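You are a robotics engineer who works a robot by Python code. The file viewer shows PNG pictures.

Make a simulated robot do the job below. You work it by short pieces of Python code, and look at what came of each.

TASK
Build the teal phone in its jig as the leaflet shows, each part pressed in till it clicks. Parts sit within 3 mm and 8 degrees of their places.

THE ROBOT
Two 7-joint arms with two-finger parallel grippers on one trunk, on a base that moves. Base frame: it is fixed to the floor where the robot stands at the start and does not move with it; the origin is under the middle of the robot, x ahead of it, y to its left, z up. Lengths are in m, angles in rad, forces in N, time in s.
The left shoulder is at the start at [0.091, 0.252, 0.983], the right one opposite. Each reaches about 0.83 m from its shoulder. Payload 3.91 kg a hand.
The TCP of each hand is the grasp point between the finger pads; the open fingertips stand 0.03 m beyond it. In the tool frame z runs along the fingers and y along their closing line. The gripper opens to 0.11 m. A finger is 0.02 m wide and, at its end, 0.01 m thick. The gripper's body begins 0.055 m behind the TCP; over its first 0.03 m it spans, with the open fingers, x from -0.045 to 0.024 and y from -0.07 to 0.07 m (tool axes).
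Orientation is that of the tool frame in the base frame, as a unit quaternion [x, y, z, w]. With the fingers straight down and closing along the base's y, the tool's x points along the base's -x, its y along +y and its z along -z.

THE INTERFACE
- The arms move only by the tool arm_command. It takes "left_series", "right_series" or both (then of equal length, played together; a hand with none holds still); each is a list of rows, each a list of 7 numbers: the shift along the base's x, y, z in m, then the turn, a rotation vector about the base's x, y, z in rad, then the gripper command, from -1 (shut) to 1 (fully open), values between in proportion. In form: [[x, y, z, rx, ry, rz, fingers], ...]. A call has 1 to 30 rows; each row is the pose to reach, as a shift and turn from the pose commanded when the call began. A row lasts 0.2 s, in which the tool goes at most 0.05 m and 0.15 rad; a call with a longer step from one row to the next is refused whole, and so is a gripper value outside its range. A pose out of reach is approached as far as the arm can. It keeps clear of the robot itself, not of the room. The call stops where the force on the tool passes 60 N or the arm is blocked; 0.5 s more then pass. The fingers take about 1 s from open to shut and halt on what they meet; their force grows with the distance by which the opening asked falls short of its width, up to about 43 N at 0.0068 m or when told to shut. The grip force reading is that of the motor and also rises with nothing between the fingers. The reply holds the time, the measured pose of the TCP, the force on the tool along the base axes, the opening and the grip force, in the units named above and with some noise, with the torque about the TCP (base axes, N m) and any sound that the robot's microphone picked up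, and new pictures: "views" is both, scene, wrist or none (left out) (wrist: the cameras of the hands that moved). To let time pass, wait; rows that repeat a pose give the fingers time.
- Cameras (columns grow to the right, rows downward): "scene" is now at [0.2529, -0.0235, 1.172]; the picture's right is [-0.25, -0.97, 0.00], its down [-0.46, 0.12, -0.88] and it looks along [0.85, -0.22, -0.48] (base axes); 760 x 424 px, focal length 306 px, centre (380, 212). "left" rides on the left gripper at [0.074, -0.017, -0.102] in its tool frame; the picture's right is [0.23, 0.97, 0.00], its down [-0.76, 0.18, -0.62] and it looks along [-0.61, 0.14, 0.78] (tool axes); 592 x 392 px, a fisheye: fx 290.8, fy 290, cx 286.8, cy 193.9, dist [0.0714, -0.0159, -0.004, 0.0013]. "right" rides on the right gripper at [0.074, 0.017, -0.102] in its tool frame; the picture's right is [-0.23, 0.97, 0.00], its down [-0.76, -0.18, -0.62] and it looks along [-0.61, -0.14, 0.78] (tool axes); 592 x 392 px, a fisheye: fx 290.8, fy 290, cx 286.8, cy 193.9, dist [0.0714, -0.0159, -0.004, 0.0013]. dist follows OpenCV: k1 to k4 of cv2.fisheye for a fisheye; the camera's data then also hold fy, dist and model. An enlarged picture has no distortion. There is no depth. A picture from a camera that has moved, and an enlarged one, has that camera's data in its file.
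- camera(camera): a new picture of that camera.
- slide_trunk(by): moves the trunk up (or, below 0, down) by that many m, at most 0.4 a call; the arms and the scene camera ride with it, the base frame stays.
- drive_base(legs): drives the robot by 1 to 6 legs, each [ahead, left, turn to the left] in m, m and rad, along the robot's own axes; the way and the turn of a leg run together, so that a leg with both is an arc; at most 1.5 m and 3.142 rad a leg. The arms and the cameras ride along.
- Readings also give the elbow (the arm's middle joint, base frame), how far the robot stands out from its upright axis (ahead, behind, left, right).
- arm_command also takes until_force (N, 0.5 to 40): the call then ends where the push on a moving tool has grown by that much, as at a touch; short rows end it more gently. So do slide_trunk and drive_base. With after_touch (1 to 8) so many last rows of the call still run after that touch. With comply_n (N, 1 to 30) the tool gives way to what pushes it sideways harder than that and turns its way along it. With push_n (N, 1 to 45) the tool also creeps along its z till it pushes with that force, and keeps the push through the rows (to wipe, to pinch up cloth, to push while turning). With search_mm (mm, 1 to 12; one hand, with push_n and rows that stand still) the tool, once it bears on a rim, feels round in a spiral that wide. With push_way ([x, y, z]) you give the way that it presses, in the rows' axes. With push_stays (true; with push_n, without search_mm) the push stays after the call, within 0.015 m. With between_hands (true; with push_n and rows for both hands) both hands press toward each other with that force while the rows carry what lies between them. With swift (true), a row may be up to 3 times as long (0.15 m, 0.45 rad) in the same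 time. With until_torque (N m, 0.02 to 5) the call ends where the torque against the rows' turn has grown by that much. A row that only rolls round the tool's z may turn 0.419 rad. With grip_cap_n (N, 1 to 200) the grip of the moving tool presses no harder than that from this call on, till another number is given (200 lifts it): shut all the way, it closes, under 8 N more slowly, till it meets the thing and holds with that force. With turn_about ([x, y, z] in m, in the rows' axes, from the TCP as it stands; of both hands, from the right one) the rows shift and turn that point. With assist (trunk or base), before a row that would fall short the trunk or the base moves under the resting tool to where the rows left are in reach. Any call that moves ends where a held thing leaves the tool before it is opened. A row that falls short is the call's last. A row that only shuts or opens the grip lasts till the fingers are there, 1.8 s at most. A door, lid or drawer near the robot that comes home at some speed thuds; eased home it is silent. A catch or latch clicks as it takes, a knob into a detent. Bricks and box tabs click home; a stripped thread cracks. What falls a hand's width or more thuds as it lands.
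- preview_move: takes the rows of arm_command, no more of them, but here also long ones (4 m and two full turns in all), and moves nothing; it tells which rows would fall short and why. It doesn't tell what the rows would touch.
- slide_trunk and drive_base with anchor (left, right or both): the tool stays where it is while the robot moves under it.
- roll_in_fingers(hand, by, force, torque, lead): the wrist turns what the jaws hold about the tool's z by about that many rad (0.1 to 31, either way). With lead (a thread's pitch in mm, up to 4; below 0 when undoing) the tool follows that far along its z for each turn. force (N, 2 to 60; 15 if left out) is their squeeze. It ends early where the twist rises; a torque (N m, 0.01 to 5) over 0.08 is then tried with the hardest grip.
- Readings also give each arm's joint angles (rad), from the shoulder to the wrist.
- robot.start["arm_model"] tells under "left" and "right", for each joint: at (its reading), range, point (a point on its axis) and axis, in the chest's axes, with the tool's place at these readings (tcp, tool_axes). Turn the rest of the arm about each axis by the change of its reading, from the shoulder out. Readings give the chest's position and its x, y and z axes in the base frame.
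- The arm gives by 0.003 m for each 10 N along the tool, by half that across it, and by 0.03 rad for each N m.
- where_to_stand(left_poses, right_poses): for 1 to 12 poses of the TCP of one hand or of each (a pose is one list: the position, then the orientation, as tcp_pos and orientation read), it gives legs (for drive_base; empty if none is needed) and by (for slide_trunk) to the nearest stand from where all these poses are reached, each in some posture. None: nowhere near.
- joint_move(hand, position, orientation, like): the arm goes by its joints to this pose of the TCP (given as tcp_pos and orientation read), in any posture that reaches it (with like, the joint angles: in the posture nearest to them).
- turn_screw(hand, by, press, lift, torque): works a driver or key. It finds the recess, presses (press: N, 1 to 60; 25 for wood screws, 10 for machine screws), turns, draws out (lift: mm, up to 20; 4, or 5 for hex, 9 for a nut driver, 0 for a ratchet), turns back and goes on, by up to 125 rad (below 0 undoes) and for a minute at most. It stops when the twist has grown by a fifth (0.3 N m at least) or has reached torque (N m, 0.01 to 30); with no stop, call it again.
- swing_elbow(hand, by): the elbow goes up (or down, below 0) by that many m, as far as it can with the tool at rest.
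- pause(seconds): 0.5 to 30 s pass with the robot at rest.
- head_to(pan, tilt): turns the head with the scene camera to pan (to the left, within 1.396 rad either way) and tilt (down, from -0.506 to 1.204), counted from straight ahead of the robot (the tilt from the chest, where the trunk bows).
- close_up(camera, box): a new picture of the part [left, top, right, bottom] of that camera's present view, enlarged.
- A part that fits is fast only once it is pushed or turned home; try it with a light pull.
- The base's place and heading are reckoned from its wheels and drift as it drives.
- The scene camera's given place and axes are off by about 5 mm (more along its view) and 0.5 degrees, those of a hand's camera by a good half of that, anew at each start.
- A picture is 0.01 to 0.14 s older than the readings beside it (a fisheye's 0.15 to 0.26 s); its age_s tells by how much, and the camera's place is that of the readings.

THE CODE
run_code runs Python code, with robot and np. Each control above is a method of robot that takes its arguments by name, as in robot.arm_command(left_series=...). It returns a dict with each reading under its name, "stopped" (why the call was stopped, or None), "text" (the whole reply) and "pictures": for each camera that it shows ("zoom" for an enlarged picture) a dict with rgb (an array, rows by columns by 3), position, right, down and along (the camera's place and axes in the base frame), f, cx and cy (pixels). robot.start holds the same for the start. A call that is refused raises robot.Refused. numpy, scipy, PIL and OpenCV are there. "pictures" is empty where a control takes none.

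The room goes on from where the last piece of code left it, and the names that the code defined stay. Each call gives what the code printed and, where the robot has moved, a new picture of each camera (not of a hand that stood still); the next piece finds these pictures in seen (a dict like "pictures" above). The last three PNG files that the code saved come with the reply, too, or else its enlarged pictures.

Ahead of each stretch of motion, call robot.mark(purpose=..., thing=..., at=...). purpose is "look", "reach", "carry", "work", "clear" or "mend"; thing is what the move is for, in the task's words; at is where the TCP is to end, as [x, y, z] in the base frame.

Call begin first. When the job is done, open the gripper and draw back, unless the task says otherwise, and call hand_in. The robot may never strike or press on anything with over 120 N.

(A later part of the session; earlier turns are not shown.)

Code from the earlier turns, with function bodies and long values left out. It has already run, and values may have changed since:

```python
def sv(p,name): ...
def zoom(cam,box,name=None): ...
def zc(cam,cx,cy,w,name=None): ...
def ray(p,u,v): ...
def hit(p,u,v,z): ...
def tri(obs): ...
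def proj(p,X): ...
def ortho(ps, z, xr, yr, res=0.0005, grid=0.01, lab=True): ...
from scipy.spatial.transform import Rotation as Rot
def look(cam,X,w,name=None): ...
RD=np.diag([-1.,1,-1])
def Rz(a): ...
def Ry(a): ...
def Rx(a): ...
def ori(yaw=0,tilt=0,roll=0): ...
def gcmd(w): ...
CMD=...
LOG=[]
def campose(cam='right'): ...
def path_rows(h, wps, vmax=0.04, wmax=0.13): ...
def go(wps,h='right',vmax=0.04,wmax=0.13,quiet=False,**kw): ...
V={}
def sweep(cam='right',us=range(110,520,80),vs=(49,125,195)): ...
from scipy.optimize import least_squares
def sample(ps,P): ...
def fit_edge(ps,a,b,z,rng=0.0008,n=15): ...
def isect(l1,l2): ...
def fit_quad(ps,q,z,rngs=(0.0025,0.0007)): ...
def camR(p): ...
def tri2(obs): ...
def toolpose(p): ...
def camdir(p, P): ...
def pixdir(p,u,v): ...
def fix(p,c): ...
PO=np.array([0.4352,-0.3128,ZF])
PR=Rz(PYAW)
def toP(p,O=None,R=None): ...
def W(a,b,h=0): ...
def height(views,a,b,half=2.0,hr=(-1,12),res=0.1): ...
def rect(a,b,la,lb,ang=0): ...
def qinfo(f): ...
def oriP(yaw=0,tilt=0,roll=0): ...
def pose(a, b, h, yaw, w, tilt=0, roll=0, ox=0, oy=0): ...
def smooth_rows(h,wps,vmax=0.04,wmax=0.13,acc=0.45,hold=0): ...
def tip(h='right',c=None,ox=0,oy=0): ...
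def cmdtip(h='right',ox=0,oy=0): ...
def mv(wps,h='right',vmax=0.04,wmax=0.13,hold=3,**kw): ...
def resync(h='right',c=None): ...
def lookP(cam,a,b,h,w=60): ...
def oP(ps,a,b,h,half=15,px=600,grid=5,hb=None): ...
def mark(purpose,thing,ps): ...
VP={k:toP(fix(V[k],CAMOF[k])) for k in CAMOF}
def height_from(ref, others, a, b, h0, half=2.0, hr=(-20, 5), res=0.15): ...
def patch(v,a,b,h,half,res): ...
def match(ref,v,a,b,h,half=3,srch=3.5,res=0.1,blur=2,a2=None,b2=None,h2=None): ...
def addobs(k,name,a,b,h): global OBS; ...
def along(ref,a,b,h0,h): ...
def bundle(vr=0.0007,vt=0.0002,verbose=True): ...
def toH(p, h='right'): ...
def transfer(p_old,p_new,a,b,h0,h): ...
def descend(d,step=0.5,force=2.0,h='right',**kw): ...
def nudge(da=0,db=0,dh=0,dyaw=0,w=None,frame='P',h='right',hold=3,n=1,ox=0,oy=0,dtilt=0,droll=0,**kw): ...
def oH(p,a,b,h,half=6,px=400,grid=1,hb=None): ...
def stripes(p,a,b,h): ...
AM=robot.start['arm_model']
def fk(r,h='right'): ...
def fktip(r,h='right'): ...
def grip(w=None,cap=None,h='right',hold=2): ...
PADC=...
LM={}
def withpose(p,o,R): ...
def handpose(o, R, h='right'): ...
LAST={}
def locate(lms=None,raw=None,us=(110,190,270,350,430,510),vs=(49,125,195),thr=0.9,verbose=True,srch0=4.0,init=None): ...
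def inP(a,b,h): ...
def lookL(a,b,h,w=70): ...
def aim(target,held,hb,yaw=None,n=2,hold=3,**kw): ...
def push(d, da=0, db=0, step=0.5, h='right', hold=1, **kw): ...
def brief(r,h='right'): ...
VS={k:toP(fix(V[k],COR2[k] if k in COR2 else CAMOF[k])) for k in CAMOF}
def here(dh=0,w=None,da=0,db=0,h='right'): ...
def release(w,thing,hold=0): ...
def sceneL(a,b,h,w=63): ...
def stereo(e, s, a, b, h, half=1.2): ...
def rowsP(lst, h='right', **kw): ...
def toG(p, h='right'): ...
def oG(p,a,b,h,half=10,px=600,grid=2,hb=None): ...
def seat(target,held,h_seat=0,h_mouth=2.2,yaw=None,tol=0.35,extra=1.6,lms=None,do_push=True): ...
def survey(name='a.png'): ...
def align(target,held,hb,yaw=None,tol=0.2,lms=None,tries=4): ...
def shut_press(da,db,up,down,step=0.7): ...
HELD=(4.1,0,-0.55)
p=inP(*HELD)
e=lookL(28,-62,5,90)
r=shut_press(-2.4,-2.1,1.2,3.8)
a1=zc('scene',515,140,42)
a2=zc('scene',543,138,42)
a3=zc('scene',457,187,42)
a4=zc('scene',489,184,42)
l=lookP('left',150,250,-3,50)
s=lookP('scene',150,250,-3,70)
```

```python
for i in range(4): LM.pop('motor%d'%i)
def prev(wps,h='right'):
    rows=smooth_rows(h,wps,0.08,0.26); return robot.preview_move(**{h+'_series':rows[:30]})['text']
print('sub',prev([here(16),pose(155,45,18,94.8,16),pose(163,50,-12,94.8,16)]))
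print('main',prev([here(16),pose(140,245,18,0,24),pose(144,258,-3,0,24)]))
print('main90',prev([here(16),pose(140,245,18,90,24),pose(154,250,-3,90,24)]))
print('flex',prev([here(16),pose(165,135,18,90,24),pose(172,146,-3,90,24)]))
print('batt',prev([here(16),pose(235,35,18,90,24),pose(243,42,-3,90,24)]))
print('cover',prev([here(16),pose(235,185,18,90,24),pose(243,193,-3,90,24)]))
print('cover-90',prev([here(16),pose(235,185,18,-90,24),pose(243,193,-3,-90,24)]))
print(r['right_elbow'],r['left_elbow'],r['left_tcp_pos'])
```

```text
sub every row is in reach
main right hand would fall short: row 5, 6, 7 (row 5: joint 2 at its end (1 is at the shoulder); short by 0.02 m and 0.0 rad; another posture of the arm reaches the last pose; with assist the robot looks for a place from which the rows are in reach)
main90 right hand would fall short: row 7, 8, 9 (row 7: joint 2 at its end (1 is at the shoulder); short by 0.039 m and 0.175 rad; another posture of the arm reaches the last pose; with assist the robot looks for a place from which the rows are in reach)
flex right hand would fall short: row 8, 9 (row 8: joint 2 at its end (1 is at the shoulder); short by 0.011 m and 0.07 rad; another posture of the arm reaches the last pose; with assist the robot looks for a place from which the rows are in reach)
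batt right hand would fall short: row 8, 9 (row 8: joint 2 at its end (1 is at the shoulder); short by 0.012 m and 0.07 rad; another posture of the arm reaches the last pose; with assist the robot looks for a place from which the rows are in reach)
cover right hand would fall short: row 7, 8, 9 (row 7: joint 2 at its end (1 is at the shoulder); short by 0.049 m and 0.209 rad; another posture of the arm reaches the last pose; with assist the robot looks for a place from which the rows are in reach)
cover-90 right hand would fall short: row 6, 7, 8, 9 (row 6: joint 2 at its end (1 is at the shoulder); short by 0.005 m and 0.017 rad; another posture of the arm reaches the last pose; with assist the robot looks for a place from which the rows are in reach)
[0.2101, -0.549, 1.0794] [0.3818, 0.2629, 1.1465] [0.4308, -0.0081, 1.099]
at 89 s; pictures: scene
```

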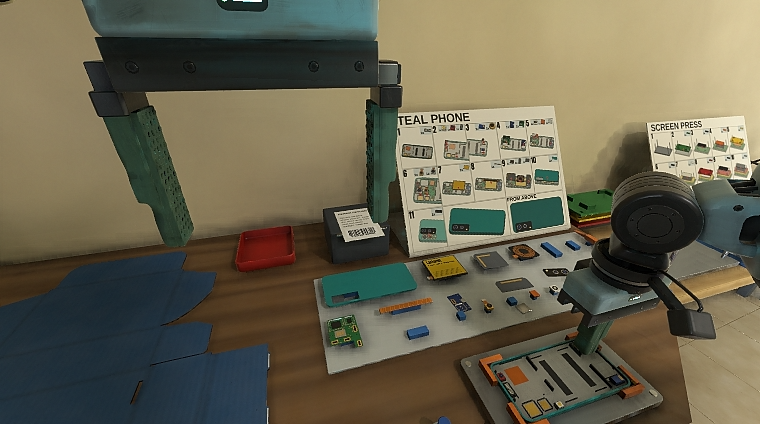

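```python
CH=dict(r)
def fkq(q,h='right',upto=None):
    m=AM[h]; dq=np.array(q)-m['at']; R=np.eye(3); t=np.zeros(3); C=np.array(CH['chest axes']).T; c0=np.array(CH['chest position'])
    for i,(qi,p,a) in enumerate(zip(dq,m['point'],m['axis'])):
        if i==3: el=c0+C@(R@p+t)
        a=np.array(a)/np.linalg.norm(a); Ri=Rot.from_rotvec(a*qi).as_matrix(); t=t+R@(np.array(p)-Ri@p); R=R@Ri
    return c0+C@(R@m['tcp']+t),C@R@np.array(m['tool_axes']).T,el
rng_=np.array(AM['right']['range'])
def iks(ps,n=40):
    out=[]; rs=np.random.RandomState(0)
    for k in range(n):
        q0=rng_[:,0]+rs.rand(7)*(rng_[:,1]-rng_[:,0])
        def f(q):
            p,R,_=fkq(q); return np.concatenate([(p-ps[0])*5,(R-ps[1]).ravel()])
        s=least_squares(f,q0,bounds=(rng_[:,0]+0.03,rng_[:,1]-0.03),max_nfev=60) if ((q0>rng_[:,0]+0.03)&(q0<rng_[:,1]-0.03)).all() else None
        if s is not None and s.cost<1e-5: out.append(np.concatenate([s.x,fkq(s.x)[2]]))
    out=np.array(out); return out[np.argsort(out[:,1])] if len(out) else out
for nm,ps in [('main',pose(144,258,-3,0,24)),('cover',pose(243,193,-3,90,24)),('batt',pose(243,42,-3,90,24)),('coil',pose(246,-148,-3,90,24)),('jig',pose(0,0,5,90,24))]:
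    print(nm); print(iks(ps).round(2)[::2])
```

```text
main
[[ 1.91  0.19 -1.04  1.45  1.2  -1.98  1.06  0.41 -0.29  0.9 ]
 [ 1.94  0.21 -1.08  1.45  1.23 -1.95  1.07  0.41 -0.3   0.91]
 [ 1.94  0.21 -1.09  1.45 -1.9   1.95 -2.07  0.41 -0.3   0.91]
 [ 1.96  0.22 -1.11  1.45  1.26 -1.93  1.07  0.41 -0.3   0.91]
 [ 1.96  0.22 -1.11  1.45  1.26 -1.93  1.07  0.41 -0.3   0.91]
 [ 1.99  0.23 -1.15  1.45  1.3  -1.9   1.08  0.42 -0.3   0.92]
 [ 2.41  0.28 -1.78  1.45 -1.36  1.45 -2.04  0.41 -0.31  1.04]
 [ 2.28  0.29 -1.58  1.45 -1.51  1.59 -2.02  0.42 -0.32  1.01]]
cover
[[ 2.01  0.14 -0.99  0.96 -2.07  1.88  2.2   0.42 -0.27  0.93]
 [ 2.1   0.18 -1.2   0.95  1.27 -1.78 -0.9   0.42 -0.29  0.96]
 [ 2.35  0.21 -1.77  0.95  1.78 -1.51 -0.89  0.42 -0.29  1.02]
 [ 2.3   0.21 -1.66  0.96 -1.46  1.57  2.26  0.42 -0.29  1.01]]
batt
[[ 1.94 -0.37  0.84  1.04  2.15  1.94  1.06  0.4  -0.15  0.92]
 [ 1.94 -0.37  0.84  1.04 -1.   -1.94 -2.08  0.4  -0.15  0.92]
 [ 1.93 -0.37  0.83  1.04 -0.99 -1.94 -2.07  0.4  -0.15  0.92]
 [ 2.61 -0.35  2.36  1.04  0.9   1.27  1.1   0.39 -0.16  1.09]
 [ 2.66 -0.29  2.52  1.04  0.73  1.2   1.16  0.39 -0.17  1.1 ]
 [ 1.93  0.39 -0.81  1.04 -2.16  1.95  1.95  0.4  -0.36  0.92]
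 [ 2.49  0.46 -2.07  1.04 -1.16  1.39  2.    0.39 -0.38  1.06]
 [ 2.13  0.49 -1.29  1.04  1.39 -1.74 -1.1   0.4  -0.38  0.97]
 [ 2.3   0.51 -1.65  1.04  1.66 -1.58 -1.09  0.4  -0.39  1.01]
 [ 2.28  0.51 -1.6   1.04 -1.52  1.6   2.05  0.4  -0.39  1.  ]]
coil
[[ 2.3   0.03  1.72  0.6   1.39  1.56  0.9   0.42 -0.29  1.01]
 [ 2.33  0.04  1.82  0.6  -1.85 -1.53 -2.24  0.42 -0.29  1.02]
 [ 2.06  0.1   0.85  0.6  -0.86 -1.83 -2.17  0.42 -0.31  0.95]
 [ 2.49  0.13  2.43  0.6   0.66  1.37  1.01  0.41 -0.32  1.05]
 [ 2.04  0.53 -0.77  0.6   0.88 -1.82 -1.7   0.39 -0.4   0.96]
 [ 2.07  0.55 -0.9   0.6   1.   -1.79 -1.67  0.39 -0.41  0.96]
 [ 2.43  0.56 -2.18  0.6  -1.06  1.46  1.48  0.38 -0.41  1.03]
 [ 2.24  0.61 -1.49  0.6   1.51 -1.64 -1.62  0.38 -0.42  0.99]
 [-0.88  2.53  1.57  0.6  -1.57  1.62  1.52  0.38 -0.42  1.  ]
 [-0.86  2.53  1.49  0.6  -1.5   1.6   1.52  0.38 -0.42  1.  ]
 [-0.87  2.53  1.53  0.6   1.6  -1.61 -1.62  0.38 -0.42  1.  ]
 [-0.86  2.54  1.51  0.6   1.62 -1.6  -1.62  0.38 -0.42  1.  ]
 [-0.86  2.54  1.5   0.6   1.63 -1.6  -1.62  0.38 -0.42  1.  ]]
jig
[[ 1.63  1.06 -0.75  2.18 -1.63  1.97  2.51  0.25 -0.53  0.9 ]
 [ 1.81  1.13 -0.97  2.18 -1.58  1.86  2.52  0.25 -0.54  0.94]
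 [-0.42  1.98  1.1   2.17  1.74 -1.46 -0.66  0.24 -0.55  1.05]
 [-0.06  2.13  0.65  2.17  1.85 -1.24 -0.71  0.23 -0.53  1.11]
 [-0.01  2.17  0.58  2.17  1.88 -1.19 -0.73  0.23 -0.52  1.13]
 [ 0.02  2.19  0.54  2.18 -1.24  1.16  2.41  0.23 -0.51  1.14]
 [ 0.16  2.41  0.29  2.17  2.07 -0.93 -0.85  0.23 -0.47  1.19]
 [ 0.18  2.47  0.23  2.17  2.13 -0.87 -0.9   0.23 -0.45  1.21]
 [ 0.19  2.5   0.21  2.18 -0.98  0.84  2.22  0.24 -0.45  1.21]]
at 89 s; pictures: none, as the robot has not moved
```

```python
tgt=pose(163.2,42.7,-5.5,94.8,16,ox=8); mark('reach','blue charging board',tgt)
r=mv([here(17),pose(155,42,18,94.8,16,ox=8),tgt])
e=lookP('right',163,48,-11,98); s=lookP('scene',163,48,-11,63)
sv(np.hstack([oH(e,-4,0,-3.4,14,600,2),oP(s,160,48,-12,25,600,5)]),'a.png'); print(toG(e)['position'],fktip(r))
V['s7']=sweep()
```

```text
t 93.1 F [-0.26, 0.35, -0.3] T [-0.01, -0.02, -0.01] w 0.0167 gf 0.0
   tip [163.09  50.51  -5.9 ] [94.58 -0.1   0.08] cmd [162.53  50.67  -5.5 ]
[-0.011  -0.0771  0.1352] (array([162.3 ,  50.77,  -6.37]), array([94.48, -0.13,  0.09]))
at 93 s; pictures: scene, right, a.png
```

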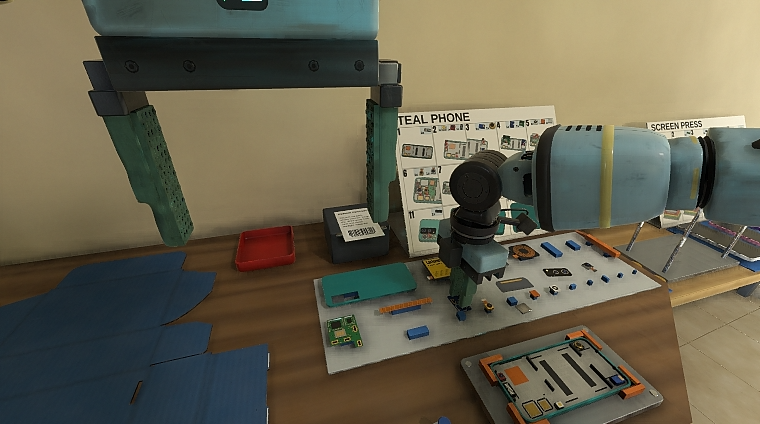

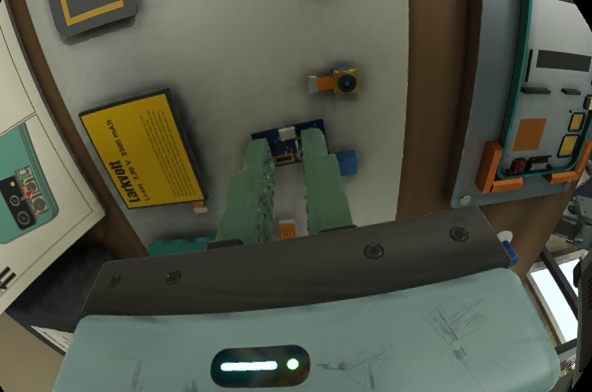

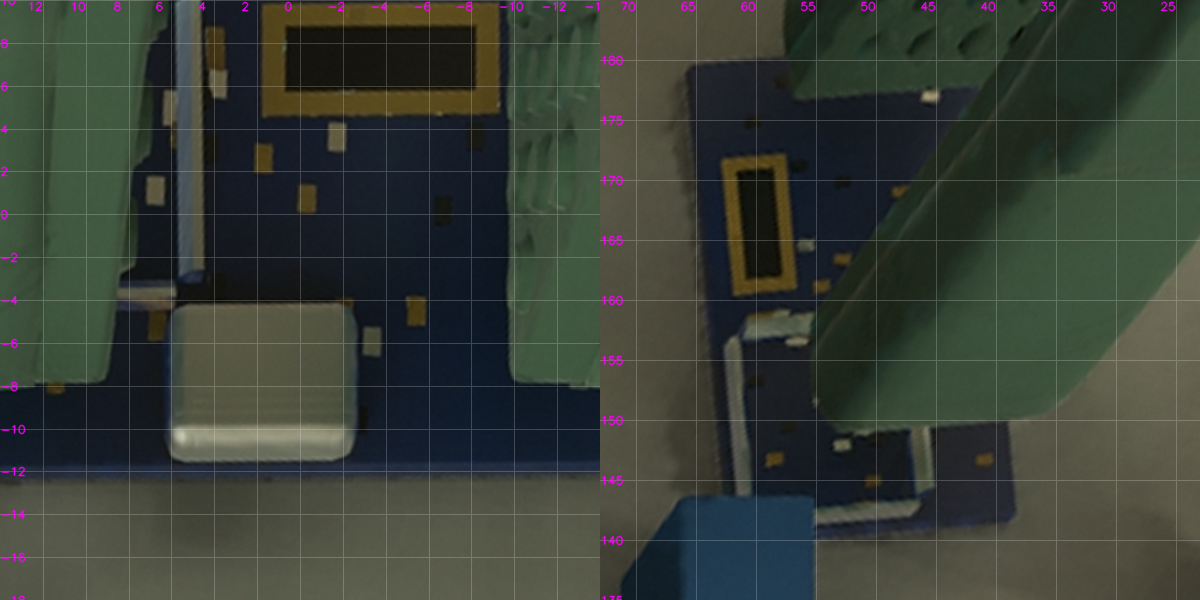

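```python
r=nudge(0.5,1.8,-4.5,frame='H',w=13,n=2,hold=1)
r=grip(7.6,7,hold=3)
e=lookP('right',163,48,-11,98)
sv(np.hstack([oH(e,0,2,-1.7,16,700,2,26)]),'a.png'); print(fktip(r))
```

```text
t 93.8 F [0.8, -0.5, 1.1] T [-0.04, 0.01, -0.02] w 0.0131 gf 0.1
   tip [159.91  49.64  -9.78] [94.6   0.05  0.02] cmd [160.7   51.02 -10.  ]
t 95.0 F [-0.01, -0.33, 1.14] T [0.02, -0.02, 0.01] w 0.0074 gf 0.2
(array([159.39,  52.34,  -9.4 ]), array([94.55, -0.03,  0.02]))
at 95 s; pictures: scene, right, a.png
```

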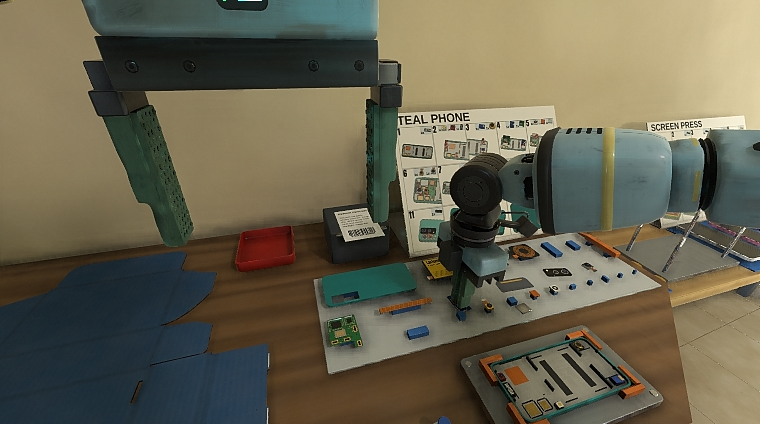

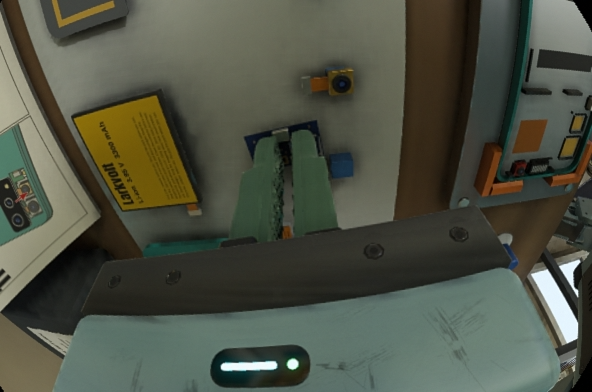

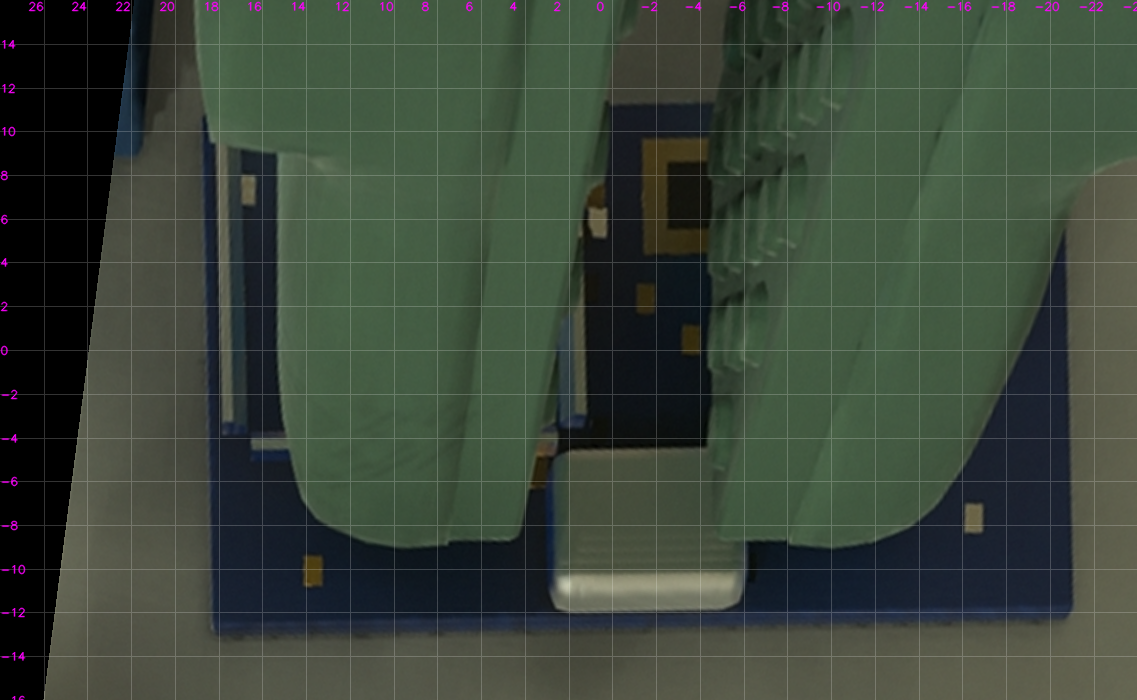

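```python
s=lookP('scene',163,48,-11,50); l=lookP('left',163,48,-11,30)
sv(s,'a.png'); sv(l,'b.png')
sv(np.hstack([oP(VS['s3'],158,50,-14.6,16,600,2),oP(VS['s2b'],158,48,-14.6,16,600,2)]),'c.png'); print(VS['s3'][0]['position'],VS['s2b'][0]['position'])
```

```text
[ 0.121  -0.0594  0.1429] [-0.022   0.0149  0.1829]
at 95 s; pictures: a.png, b.png, c.png
```

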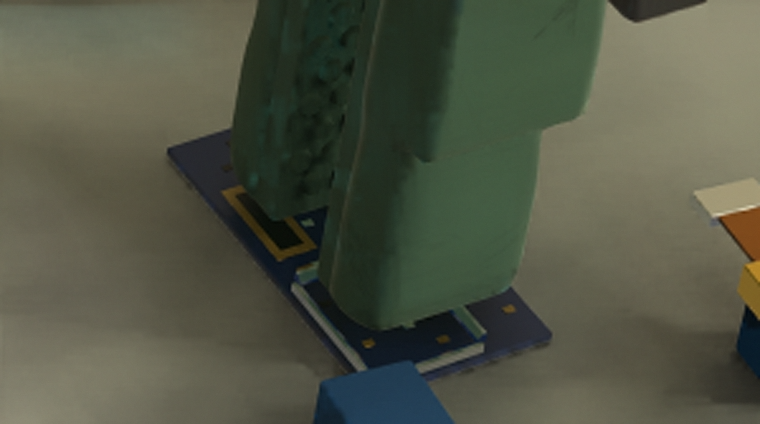

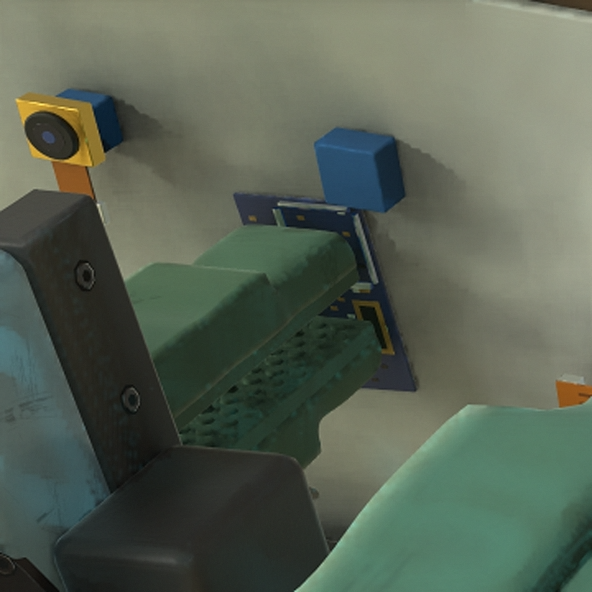

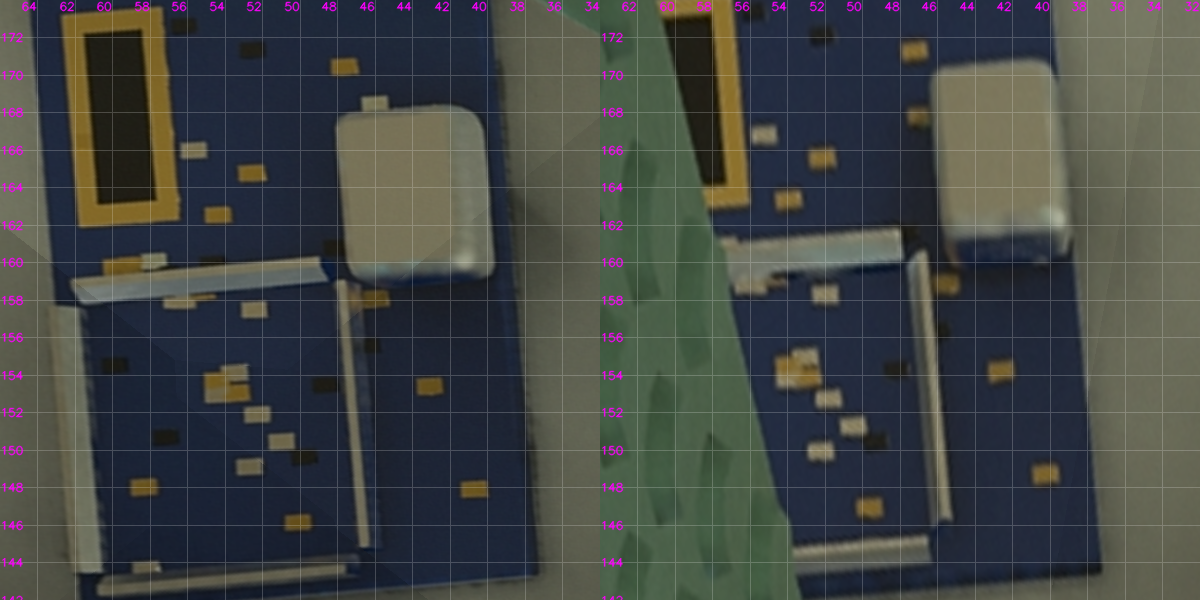

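```python
t_,R_=toolpose(e['raw']); OH=t_+R_@[0,0,0.03]; RH=R_@RD.T
sH=toP(fix(s['raw'],'scene'),OH,RH); lH=toP(fix(l['raw'],'left'),OH,RH)
sv(np.hstack([oH(e,5,0,-2,12,500,2),oP(sH,5,0,-2,12,500,2),oP(lH,5,0,-2,12,500,2)]),'a.png')
print(toH(e)['position'],sH['position'],lH['position'])
for r_,c_,cm,h_ in LOG[-2:]: print(r_['right_joint angles'],fktip(r_),r_['chest position'],r_['chest axes'][0],r_['right_tcp_pos'])
print(r['right_joint angles'],r['right_tcp_pos'],CMD['right']['p'])
```

```text
[-0.0757  0.0173  0.1353] [0.2698 0.3053 0.3837] [0.2582 0.2042 0.4192]
[-0.508, 2.494, 0.997, 1.522, 1.936, -1.297, -0.97] (array([162.3 ,  50.77,  -6.37]), array([94.48, -0.13,  0.09])) [0.075, 0.0004, 0.9943] [0.8024, 0.0, -0.5967] [0.5963, -0.2554, 0.8215]
[-0.508, 2.491, 0.993, 1.538, 1.929, -1.288, -0.96] (array([159.72,  52.01,  -9.38]), array([94.61, -0.03, -0.  ])) [0.075, 0.0004, 0.9943] [0.8024, 0.0, -0.5967] [0.5925, -0.2542, 0.8167]
[-0.508, 2.491, 0.993, 1.539, 1.929, -1.288, -0.958] [0.5925, -0.2541, 0.817] [ 0.5933 -0.2543  0.8163]
at 95 s; pictures: a.png
```

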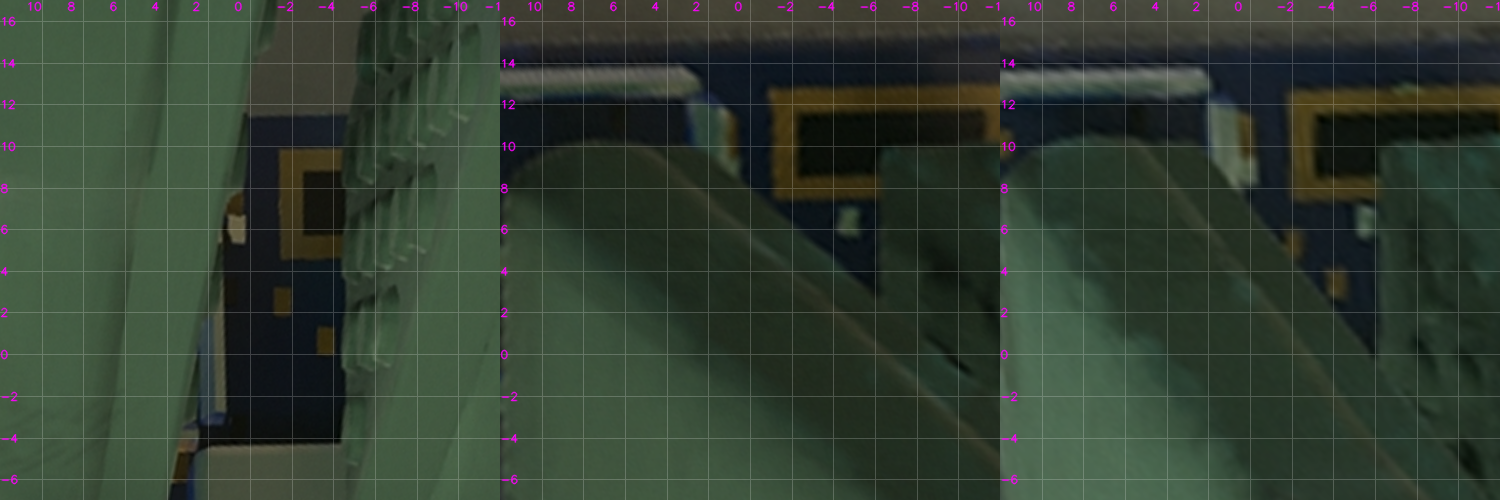

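```python
mark('mend','blue charging board',here(-1))
Hh=PR.T@CMD['right']['R']@RD.T; d=Hh@[0,-1.3,0]
r=rowsP([(0,0,1.5,None),(0,0,1.8,16),(d[0],d[1],1.8,16),(d[0],d[1],1.8,16),(d[0],d[1],0.5,16),(d[0],d[1],-0.8,16)]+[(d[0],d[1],-0.8,16)]*3)
def triview(a,b,h,half=12,px=500,w=98,grid=2):
    c=campose(); t_,R_=toolpose(c); OH=t_+R_@[0,0,0.03]; RH=R_@RD.T; X=PR.T@(OH+RH@np.array([a,b,h])/1e3-PO)*1e3
    e=lookP('right',*X,w); s=lookP('scene',*X,63); l=lookP('left',*X,50)
    sH=toP(fix(s['raw'],'scene'),OH,RH); lH=toP(fix(l['raw'],'left'),OH,RH)
    for p in (toH(e),sH,lH): print('slope',((np.array([a,b])/1e3-p['position'][:2])/(p['position'][2]-h/1e3)).round(3),end=' ')
    print(); sv(np.hstack([oH(e,a,b,h,half,px,grid),oP(sH,a,b,h,half,px,grid),oP(lH,a,b,h,half,px,grid)]),'a.png'); return e,sH,lH
e,sH,lH=triview(0,0,-2,16)
```

```text
t 97.1 F [-0.11, -0.02, -0.05] T [0.0, 0.0, -0.02] w 0.0163 gf 0.0
   fk [161.49  51.94 -10.1 ] [94.58 -0.05 -0.09] cmd [161.99  51.13 -10.8 ]
slope [ 0.551 -0.126] slope [-0.693 -0.792] slope [-0.608 -0.487]
at 97 s; pictures: scene, right, a.png
```

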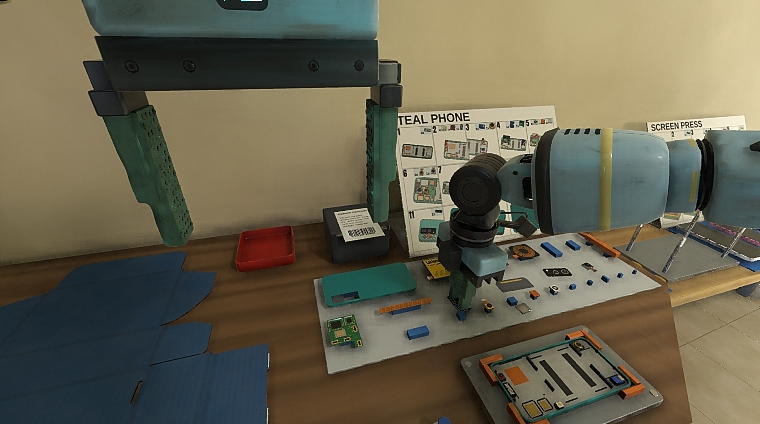

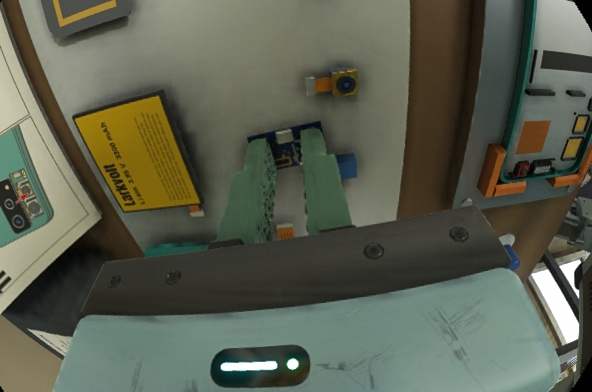

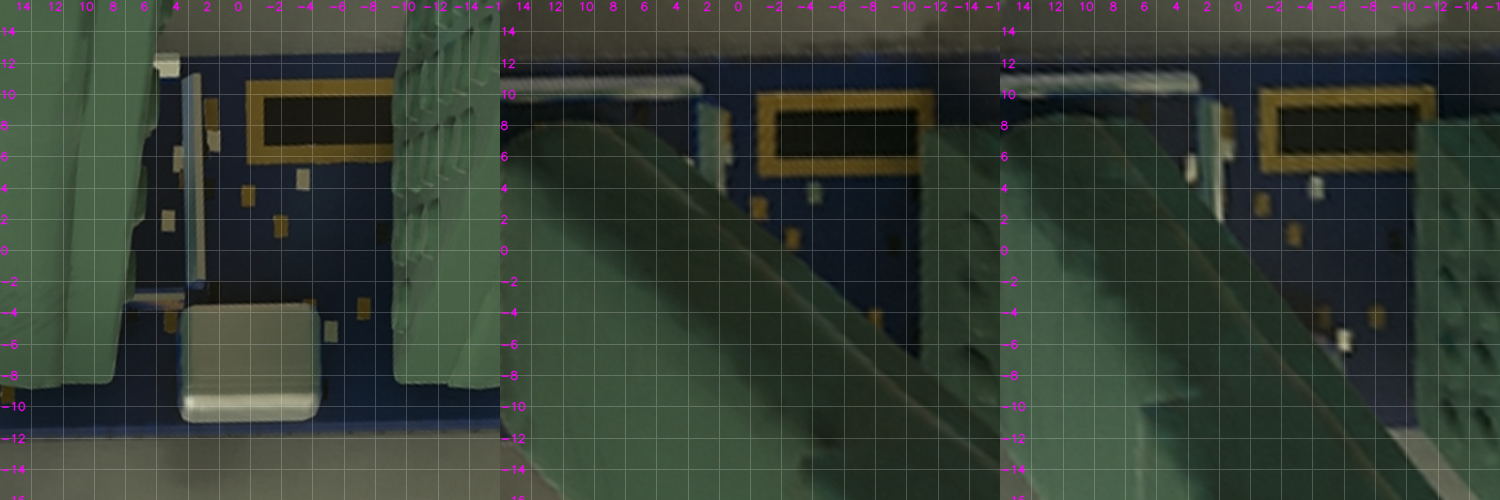

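```python
mark('reach','blue charging board',here(-0.5))
r=rowsP([(0,0,-0.55,None),(0,0,-0.55,None)]+[(0,0,-0.55,7.5)]*5)
e,sH,lH=triview(0,0,-1.6,16)
if r['right_grasp_force']>2 and r['right_grip_width']>0.008:
    tgt=pose(1.4+0.9,-73.3+0.6,10,89.4,7.5,ox=8); mark('carry','blue charging board',tgt)
    r=mv([here(25),pose(8,-68,19,89.4,7.5,ox=8),tgt],vmax=0.03)
    cur=locate()
    e=lookL(0,-65,9,98); s=sceneL(0,-60,3,100)
    hh=inP(0,0,-1.6)[2]
    sv(np.hstack([oP(e,0,-65,hh,24,720,2,16),oP(s,0,-65,hh,24,720,2,16)]),'b.png')
```

```text
t 99.1 F [0.12, -0.09, 0.24] T [0.01, 0.0, 0.04] w 0.0081 gf 15.4
   fk [162.26  51.84 -10.66] [94.59 -0.01 -0.07] cmd [161.99  51.13 -11.35]
slope [ 0.553 -0.126] slope [-0.692 -0.794] slope [-0.607 -0.488] 
t 101.8 F [-0.36, -0.15, 0.03] T [0.0, 0.03, -0.01] w 0.008 gf 15.3
   tip [  2.03 -64.26   7.67] [89.44  0.07  0.1 ] cmd [  2.38 -64.7   10.  ]
located 4 med err 0.034 max 0.08 tip [  1.53 -63.92   8.54] [89.31  0.06  0.12] tip-cmd [-0.85  0.78 -1.46]
scene shift [0.73 0.89] 5 5
at 102 s; pictures: scene, right, a.png, b.png
```

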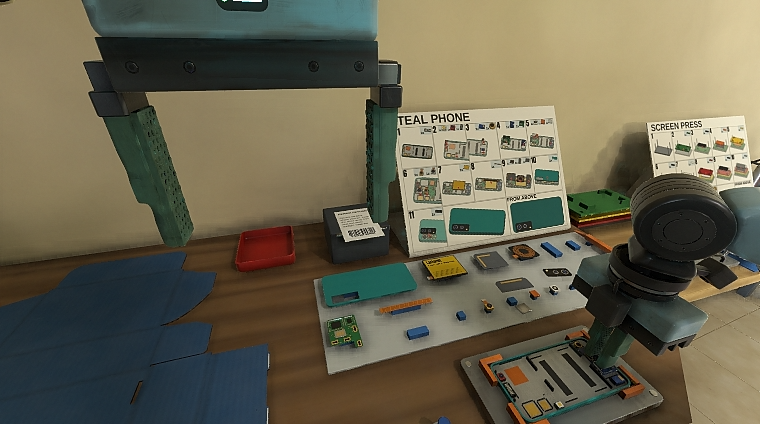

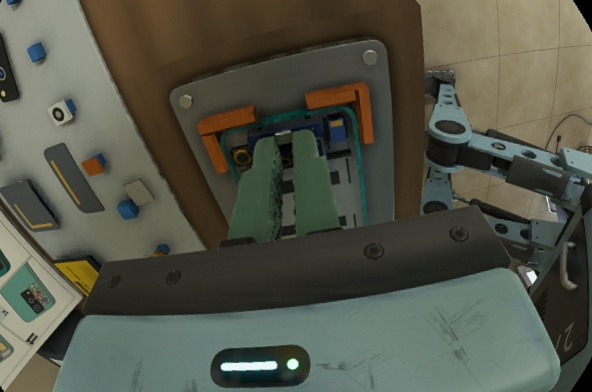

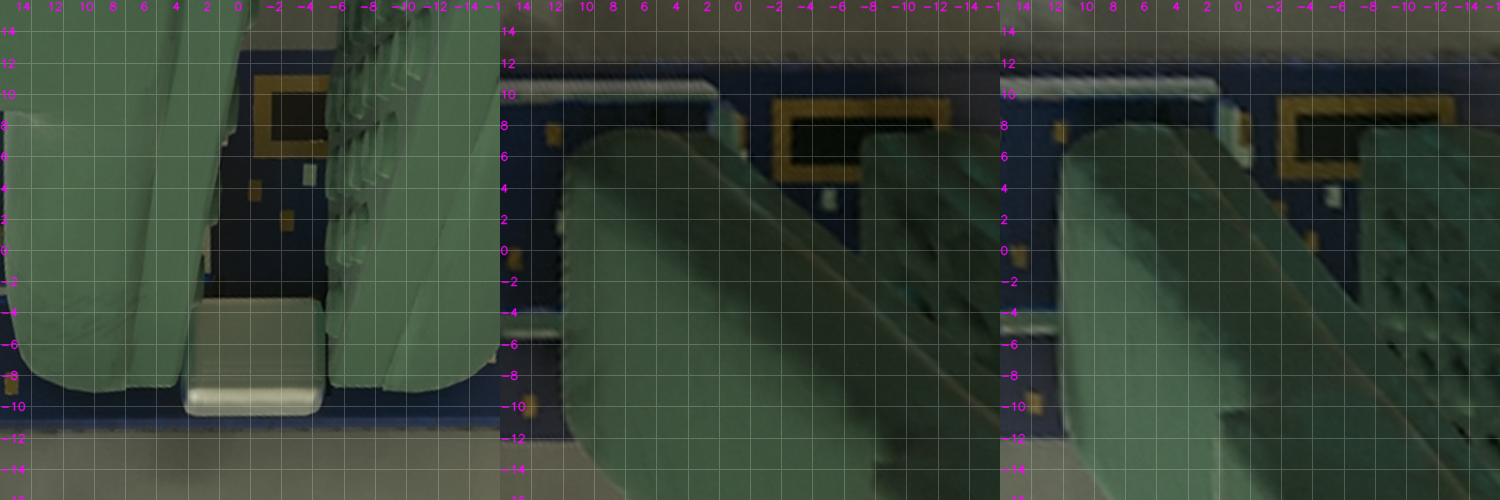

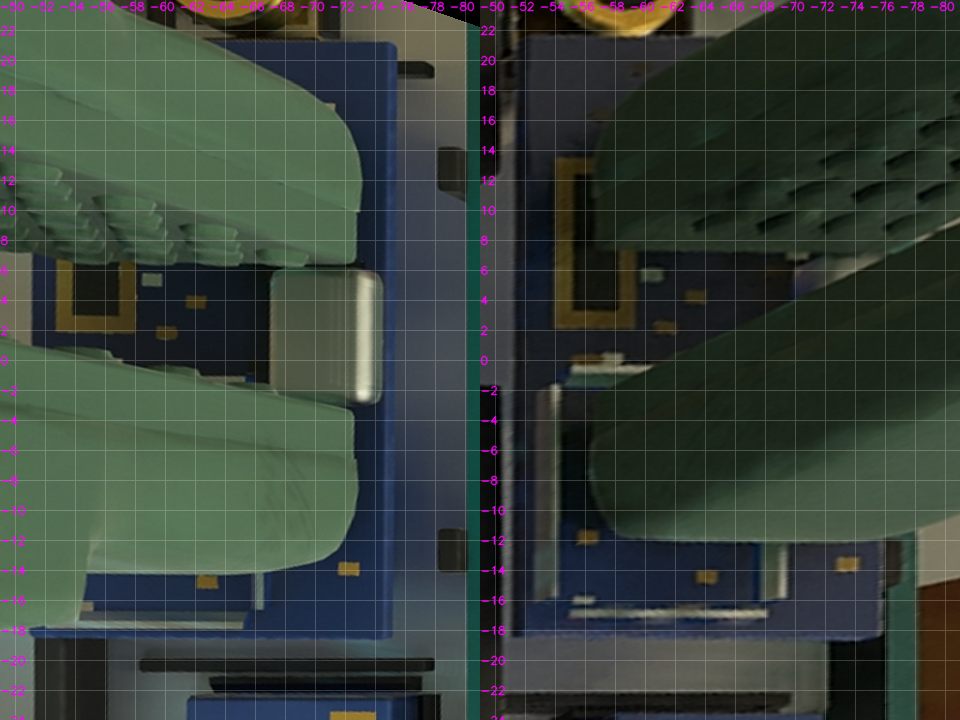

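```python
ims=[]
for nm,a,b in (('p0',50,99),('p1',50,-100),('p2',-50,-100),('p3',-50,99)):
    ims.append(np.vstack([oP(VP[k],a,b,-5,10,280,2) for k in ('s1','s2b','S0')]))
sv(np.hstack(ims),'a.png')
```

```text
at 102 s; pictures: a.png
```

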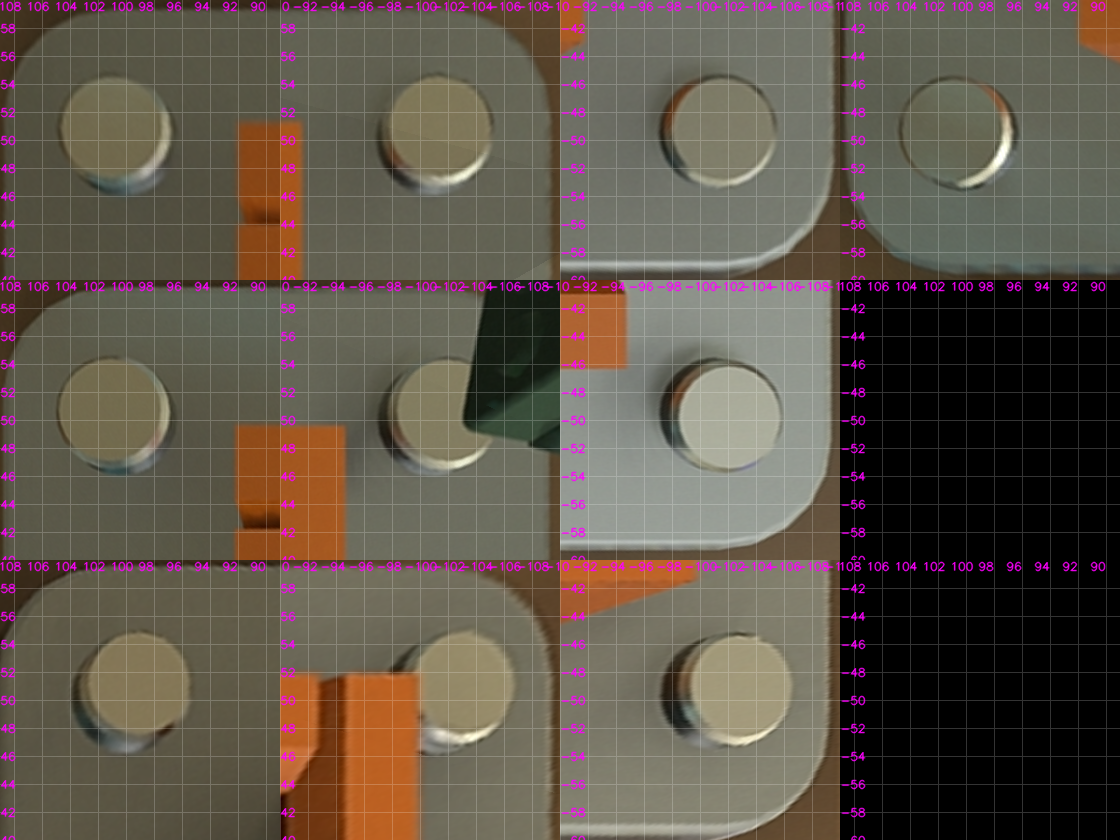

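```python
for nm,a,b in (('pin0',50.2,100.2),('pin1',50.2,-100.8),('pin2',-49.6,-100.9),('pin3',-49.6,100.2)): LM[nm]=(VP['s1'],a,b,-3.6,4.6)
# top corners of the orange jig blocks
sv(np.hstack([oP(VP[k],0,-72,6,50,800,5,22) for k in ('s1','s2b')]+[oP(VP[k],0,72,6,50,800,5,22) for k in ('s1','s2b')]),'a.png')
cur=locate(thr=0.75); print(LAST['used'])
```

```text
located 5 med err 0.026 max 0.08 tip [  1.54 -63.95   8.62] [89.33  0.09  0.09] tip-cmd [-0.84  0.75 -1.38]
{'b12': np.float64(0.04), 'b13': np.float64(0.02), 'b22': np.float64(0.03), 'b23': np.float64(0.08), 'pin1': np.float64(0.0)}
at 102 s; pictures: a.png
```

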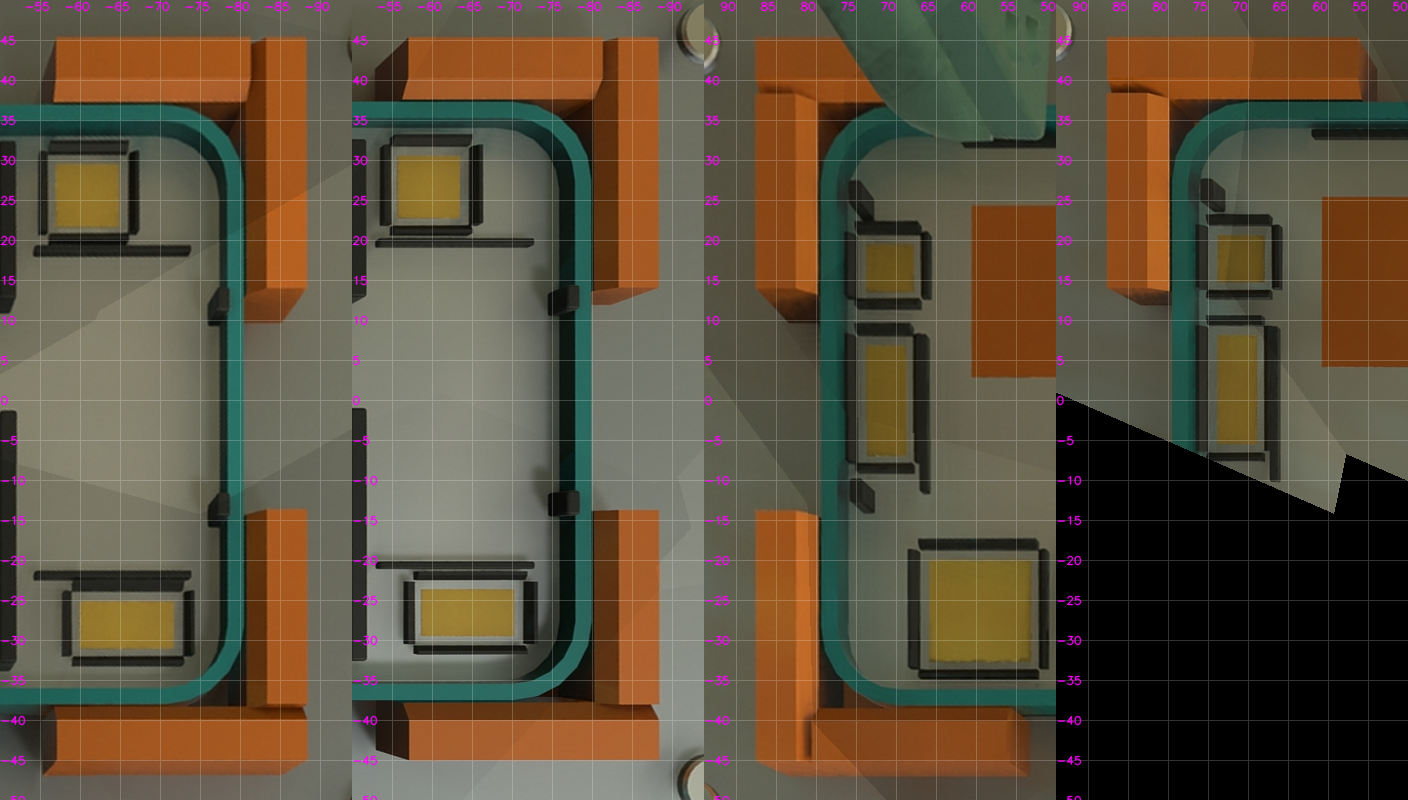

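```python
HELD=(0.45,0.1,-2.15); TG=(0.25,-64.85)
aim(TG,HELD,5.7,yaw=89.8)
cur=locate(thr=0.75); p=inP(*HELD); print(p)
e=lookL(0,-65,9,98); s=sceneL(0,-60,3,100)
sv(np.hstack([oP(e,0,-65,p[2]+1,24,840,2,16),oP(s,0,-65,p[2]+1,24,840,2,16)]),'b.png')
```

```text
step [-1.19 -1.34 -0.77] 0.47
t 102.9 F [0.17, 0.06, -0.37] T [-0.01, -0.02, 0.0] w 0.008 gf 15.4
   tip [  1.35 -65.15   9.39] [89.93  0.13  0.11] cmd [  1.2  -66.04   9.23]
located 5 med err 0.022 max 0.09 tip [  1.41 -64.97   8.7 ] [89.79  0.09  0.08] tip-cmd [ 0.21  1.07 -0.53]
[  1.3126 -64.5197   6.551 ]
scene shift [0.72 0.89] 5 5
at 103 s; pictures: scene, b.png
```

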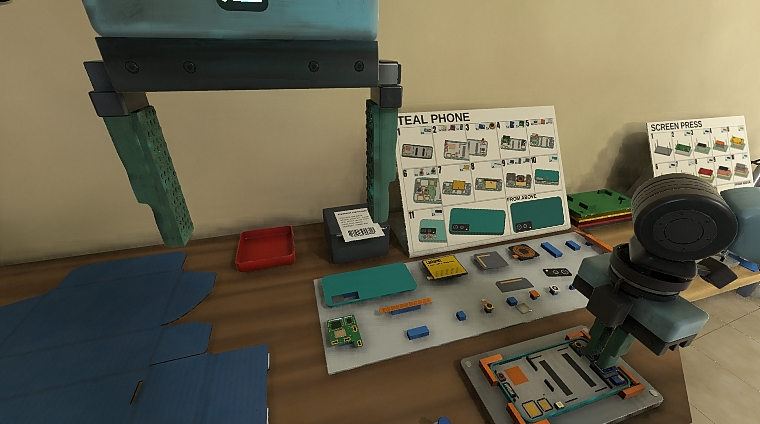

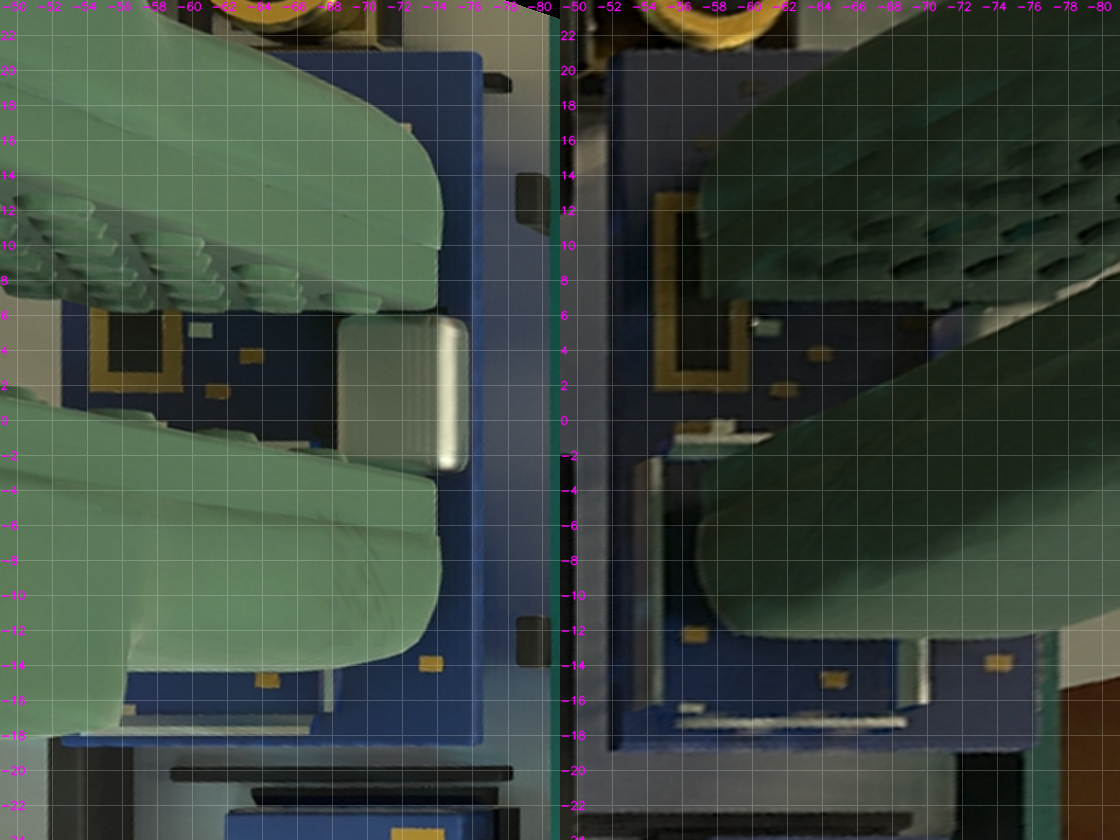

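```python
mark('work','blue charging board',pose(0.3,-65.3,2.2,90,0))
rowsP([(-0.7,-0.35,-0.8,None),(-0.7,-0.35,-2.4,None)]+[(-0.7,-0.35,-3.7,None)]*4)
cur=locate(thr=0.75); p=inP(*HELD); print(p)
def press(target,held,h_seat=0,extra=1.7,lms=None,thr=0.75,gain=0.8):
    p=inP(*held); d=(np.array(target[:2])-p[:2])*gain
    D=p[2]-h_seat+extra; n=int(np.ceil(D/0.6))
    r=rowsP([(d[0],d[1],-D*(i+1)/n,None) for i in range(n)]+[(d[0],d[1],-D,None)]*3)
    locate(lms,thr=thr); print('part',inP(*held).round(2)); return r
if np.abs(p[:2]-TG).max()<0.65:
    r=press(TG,HELD)
p=inP(*HELD)
e=lookL(0,-65,3,98); s=sceneL(0,-60,3,100)
sv(np.hstack([oP(e,0,-65,p[2]+1,24,840,2,16),oP(s,0,-65,p[2]+1,24,840,2,16)]),'b.png')
```

```text
t 104.2 F [-0.09, 0.04, 0.18] T [0.0, -0.02, -0.01] w 0.008 gf 15.8
   fk [  0.01 -65.21   5.22] [89.87  0.03  0.03] cmd [  0.5  -66.39   5.53]
located 5 med err 0.088 max 0.14 tip [  0.04 -65.65   5.43] [89.86 -0.22 -0.12] tip-cmd [-0.46  0.74 -0.1 ]
[ -0.0584 -65.1951   3.2801]
t 106.7 F [-0.26, -0.32, 4.83] T [-0.01, 0.02, 0.03] w 0.008 gf 15.4
   > heard: snap
   fk [  0.89 -65.47   1.71] [89.83  0.08 -0.02] cmd [  0.74 -66.12   0.55]
located 4 med err 0.036 max 0.08 tip [  0.44 -65.77   2.3 ] [89.8   0.14  0.02] tip-cmd [-0.3   0.35  1.75]
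part [  0.34 -65.33   0.15]
scene shift [0.88 0.88] 4 5
at 107 s; pictures: scene, right, b.png
```

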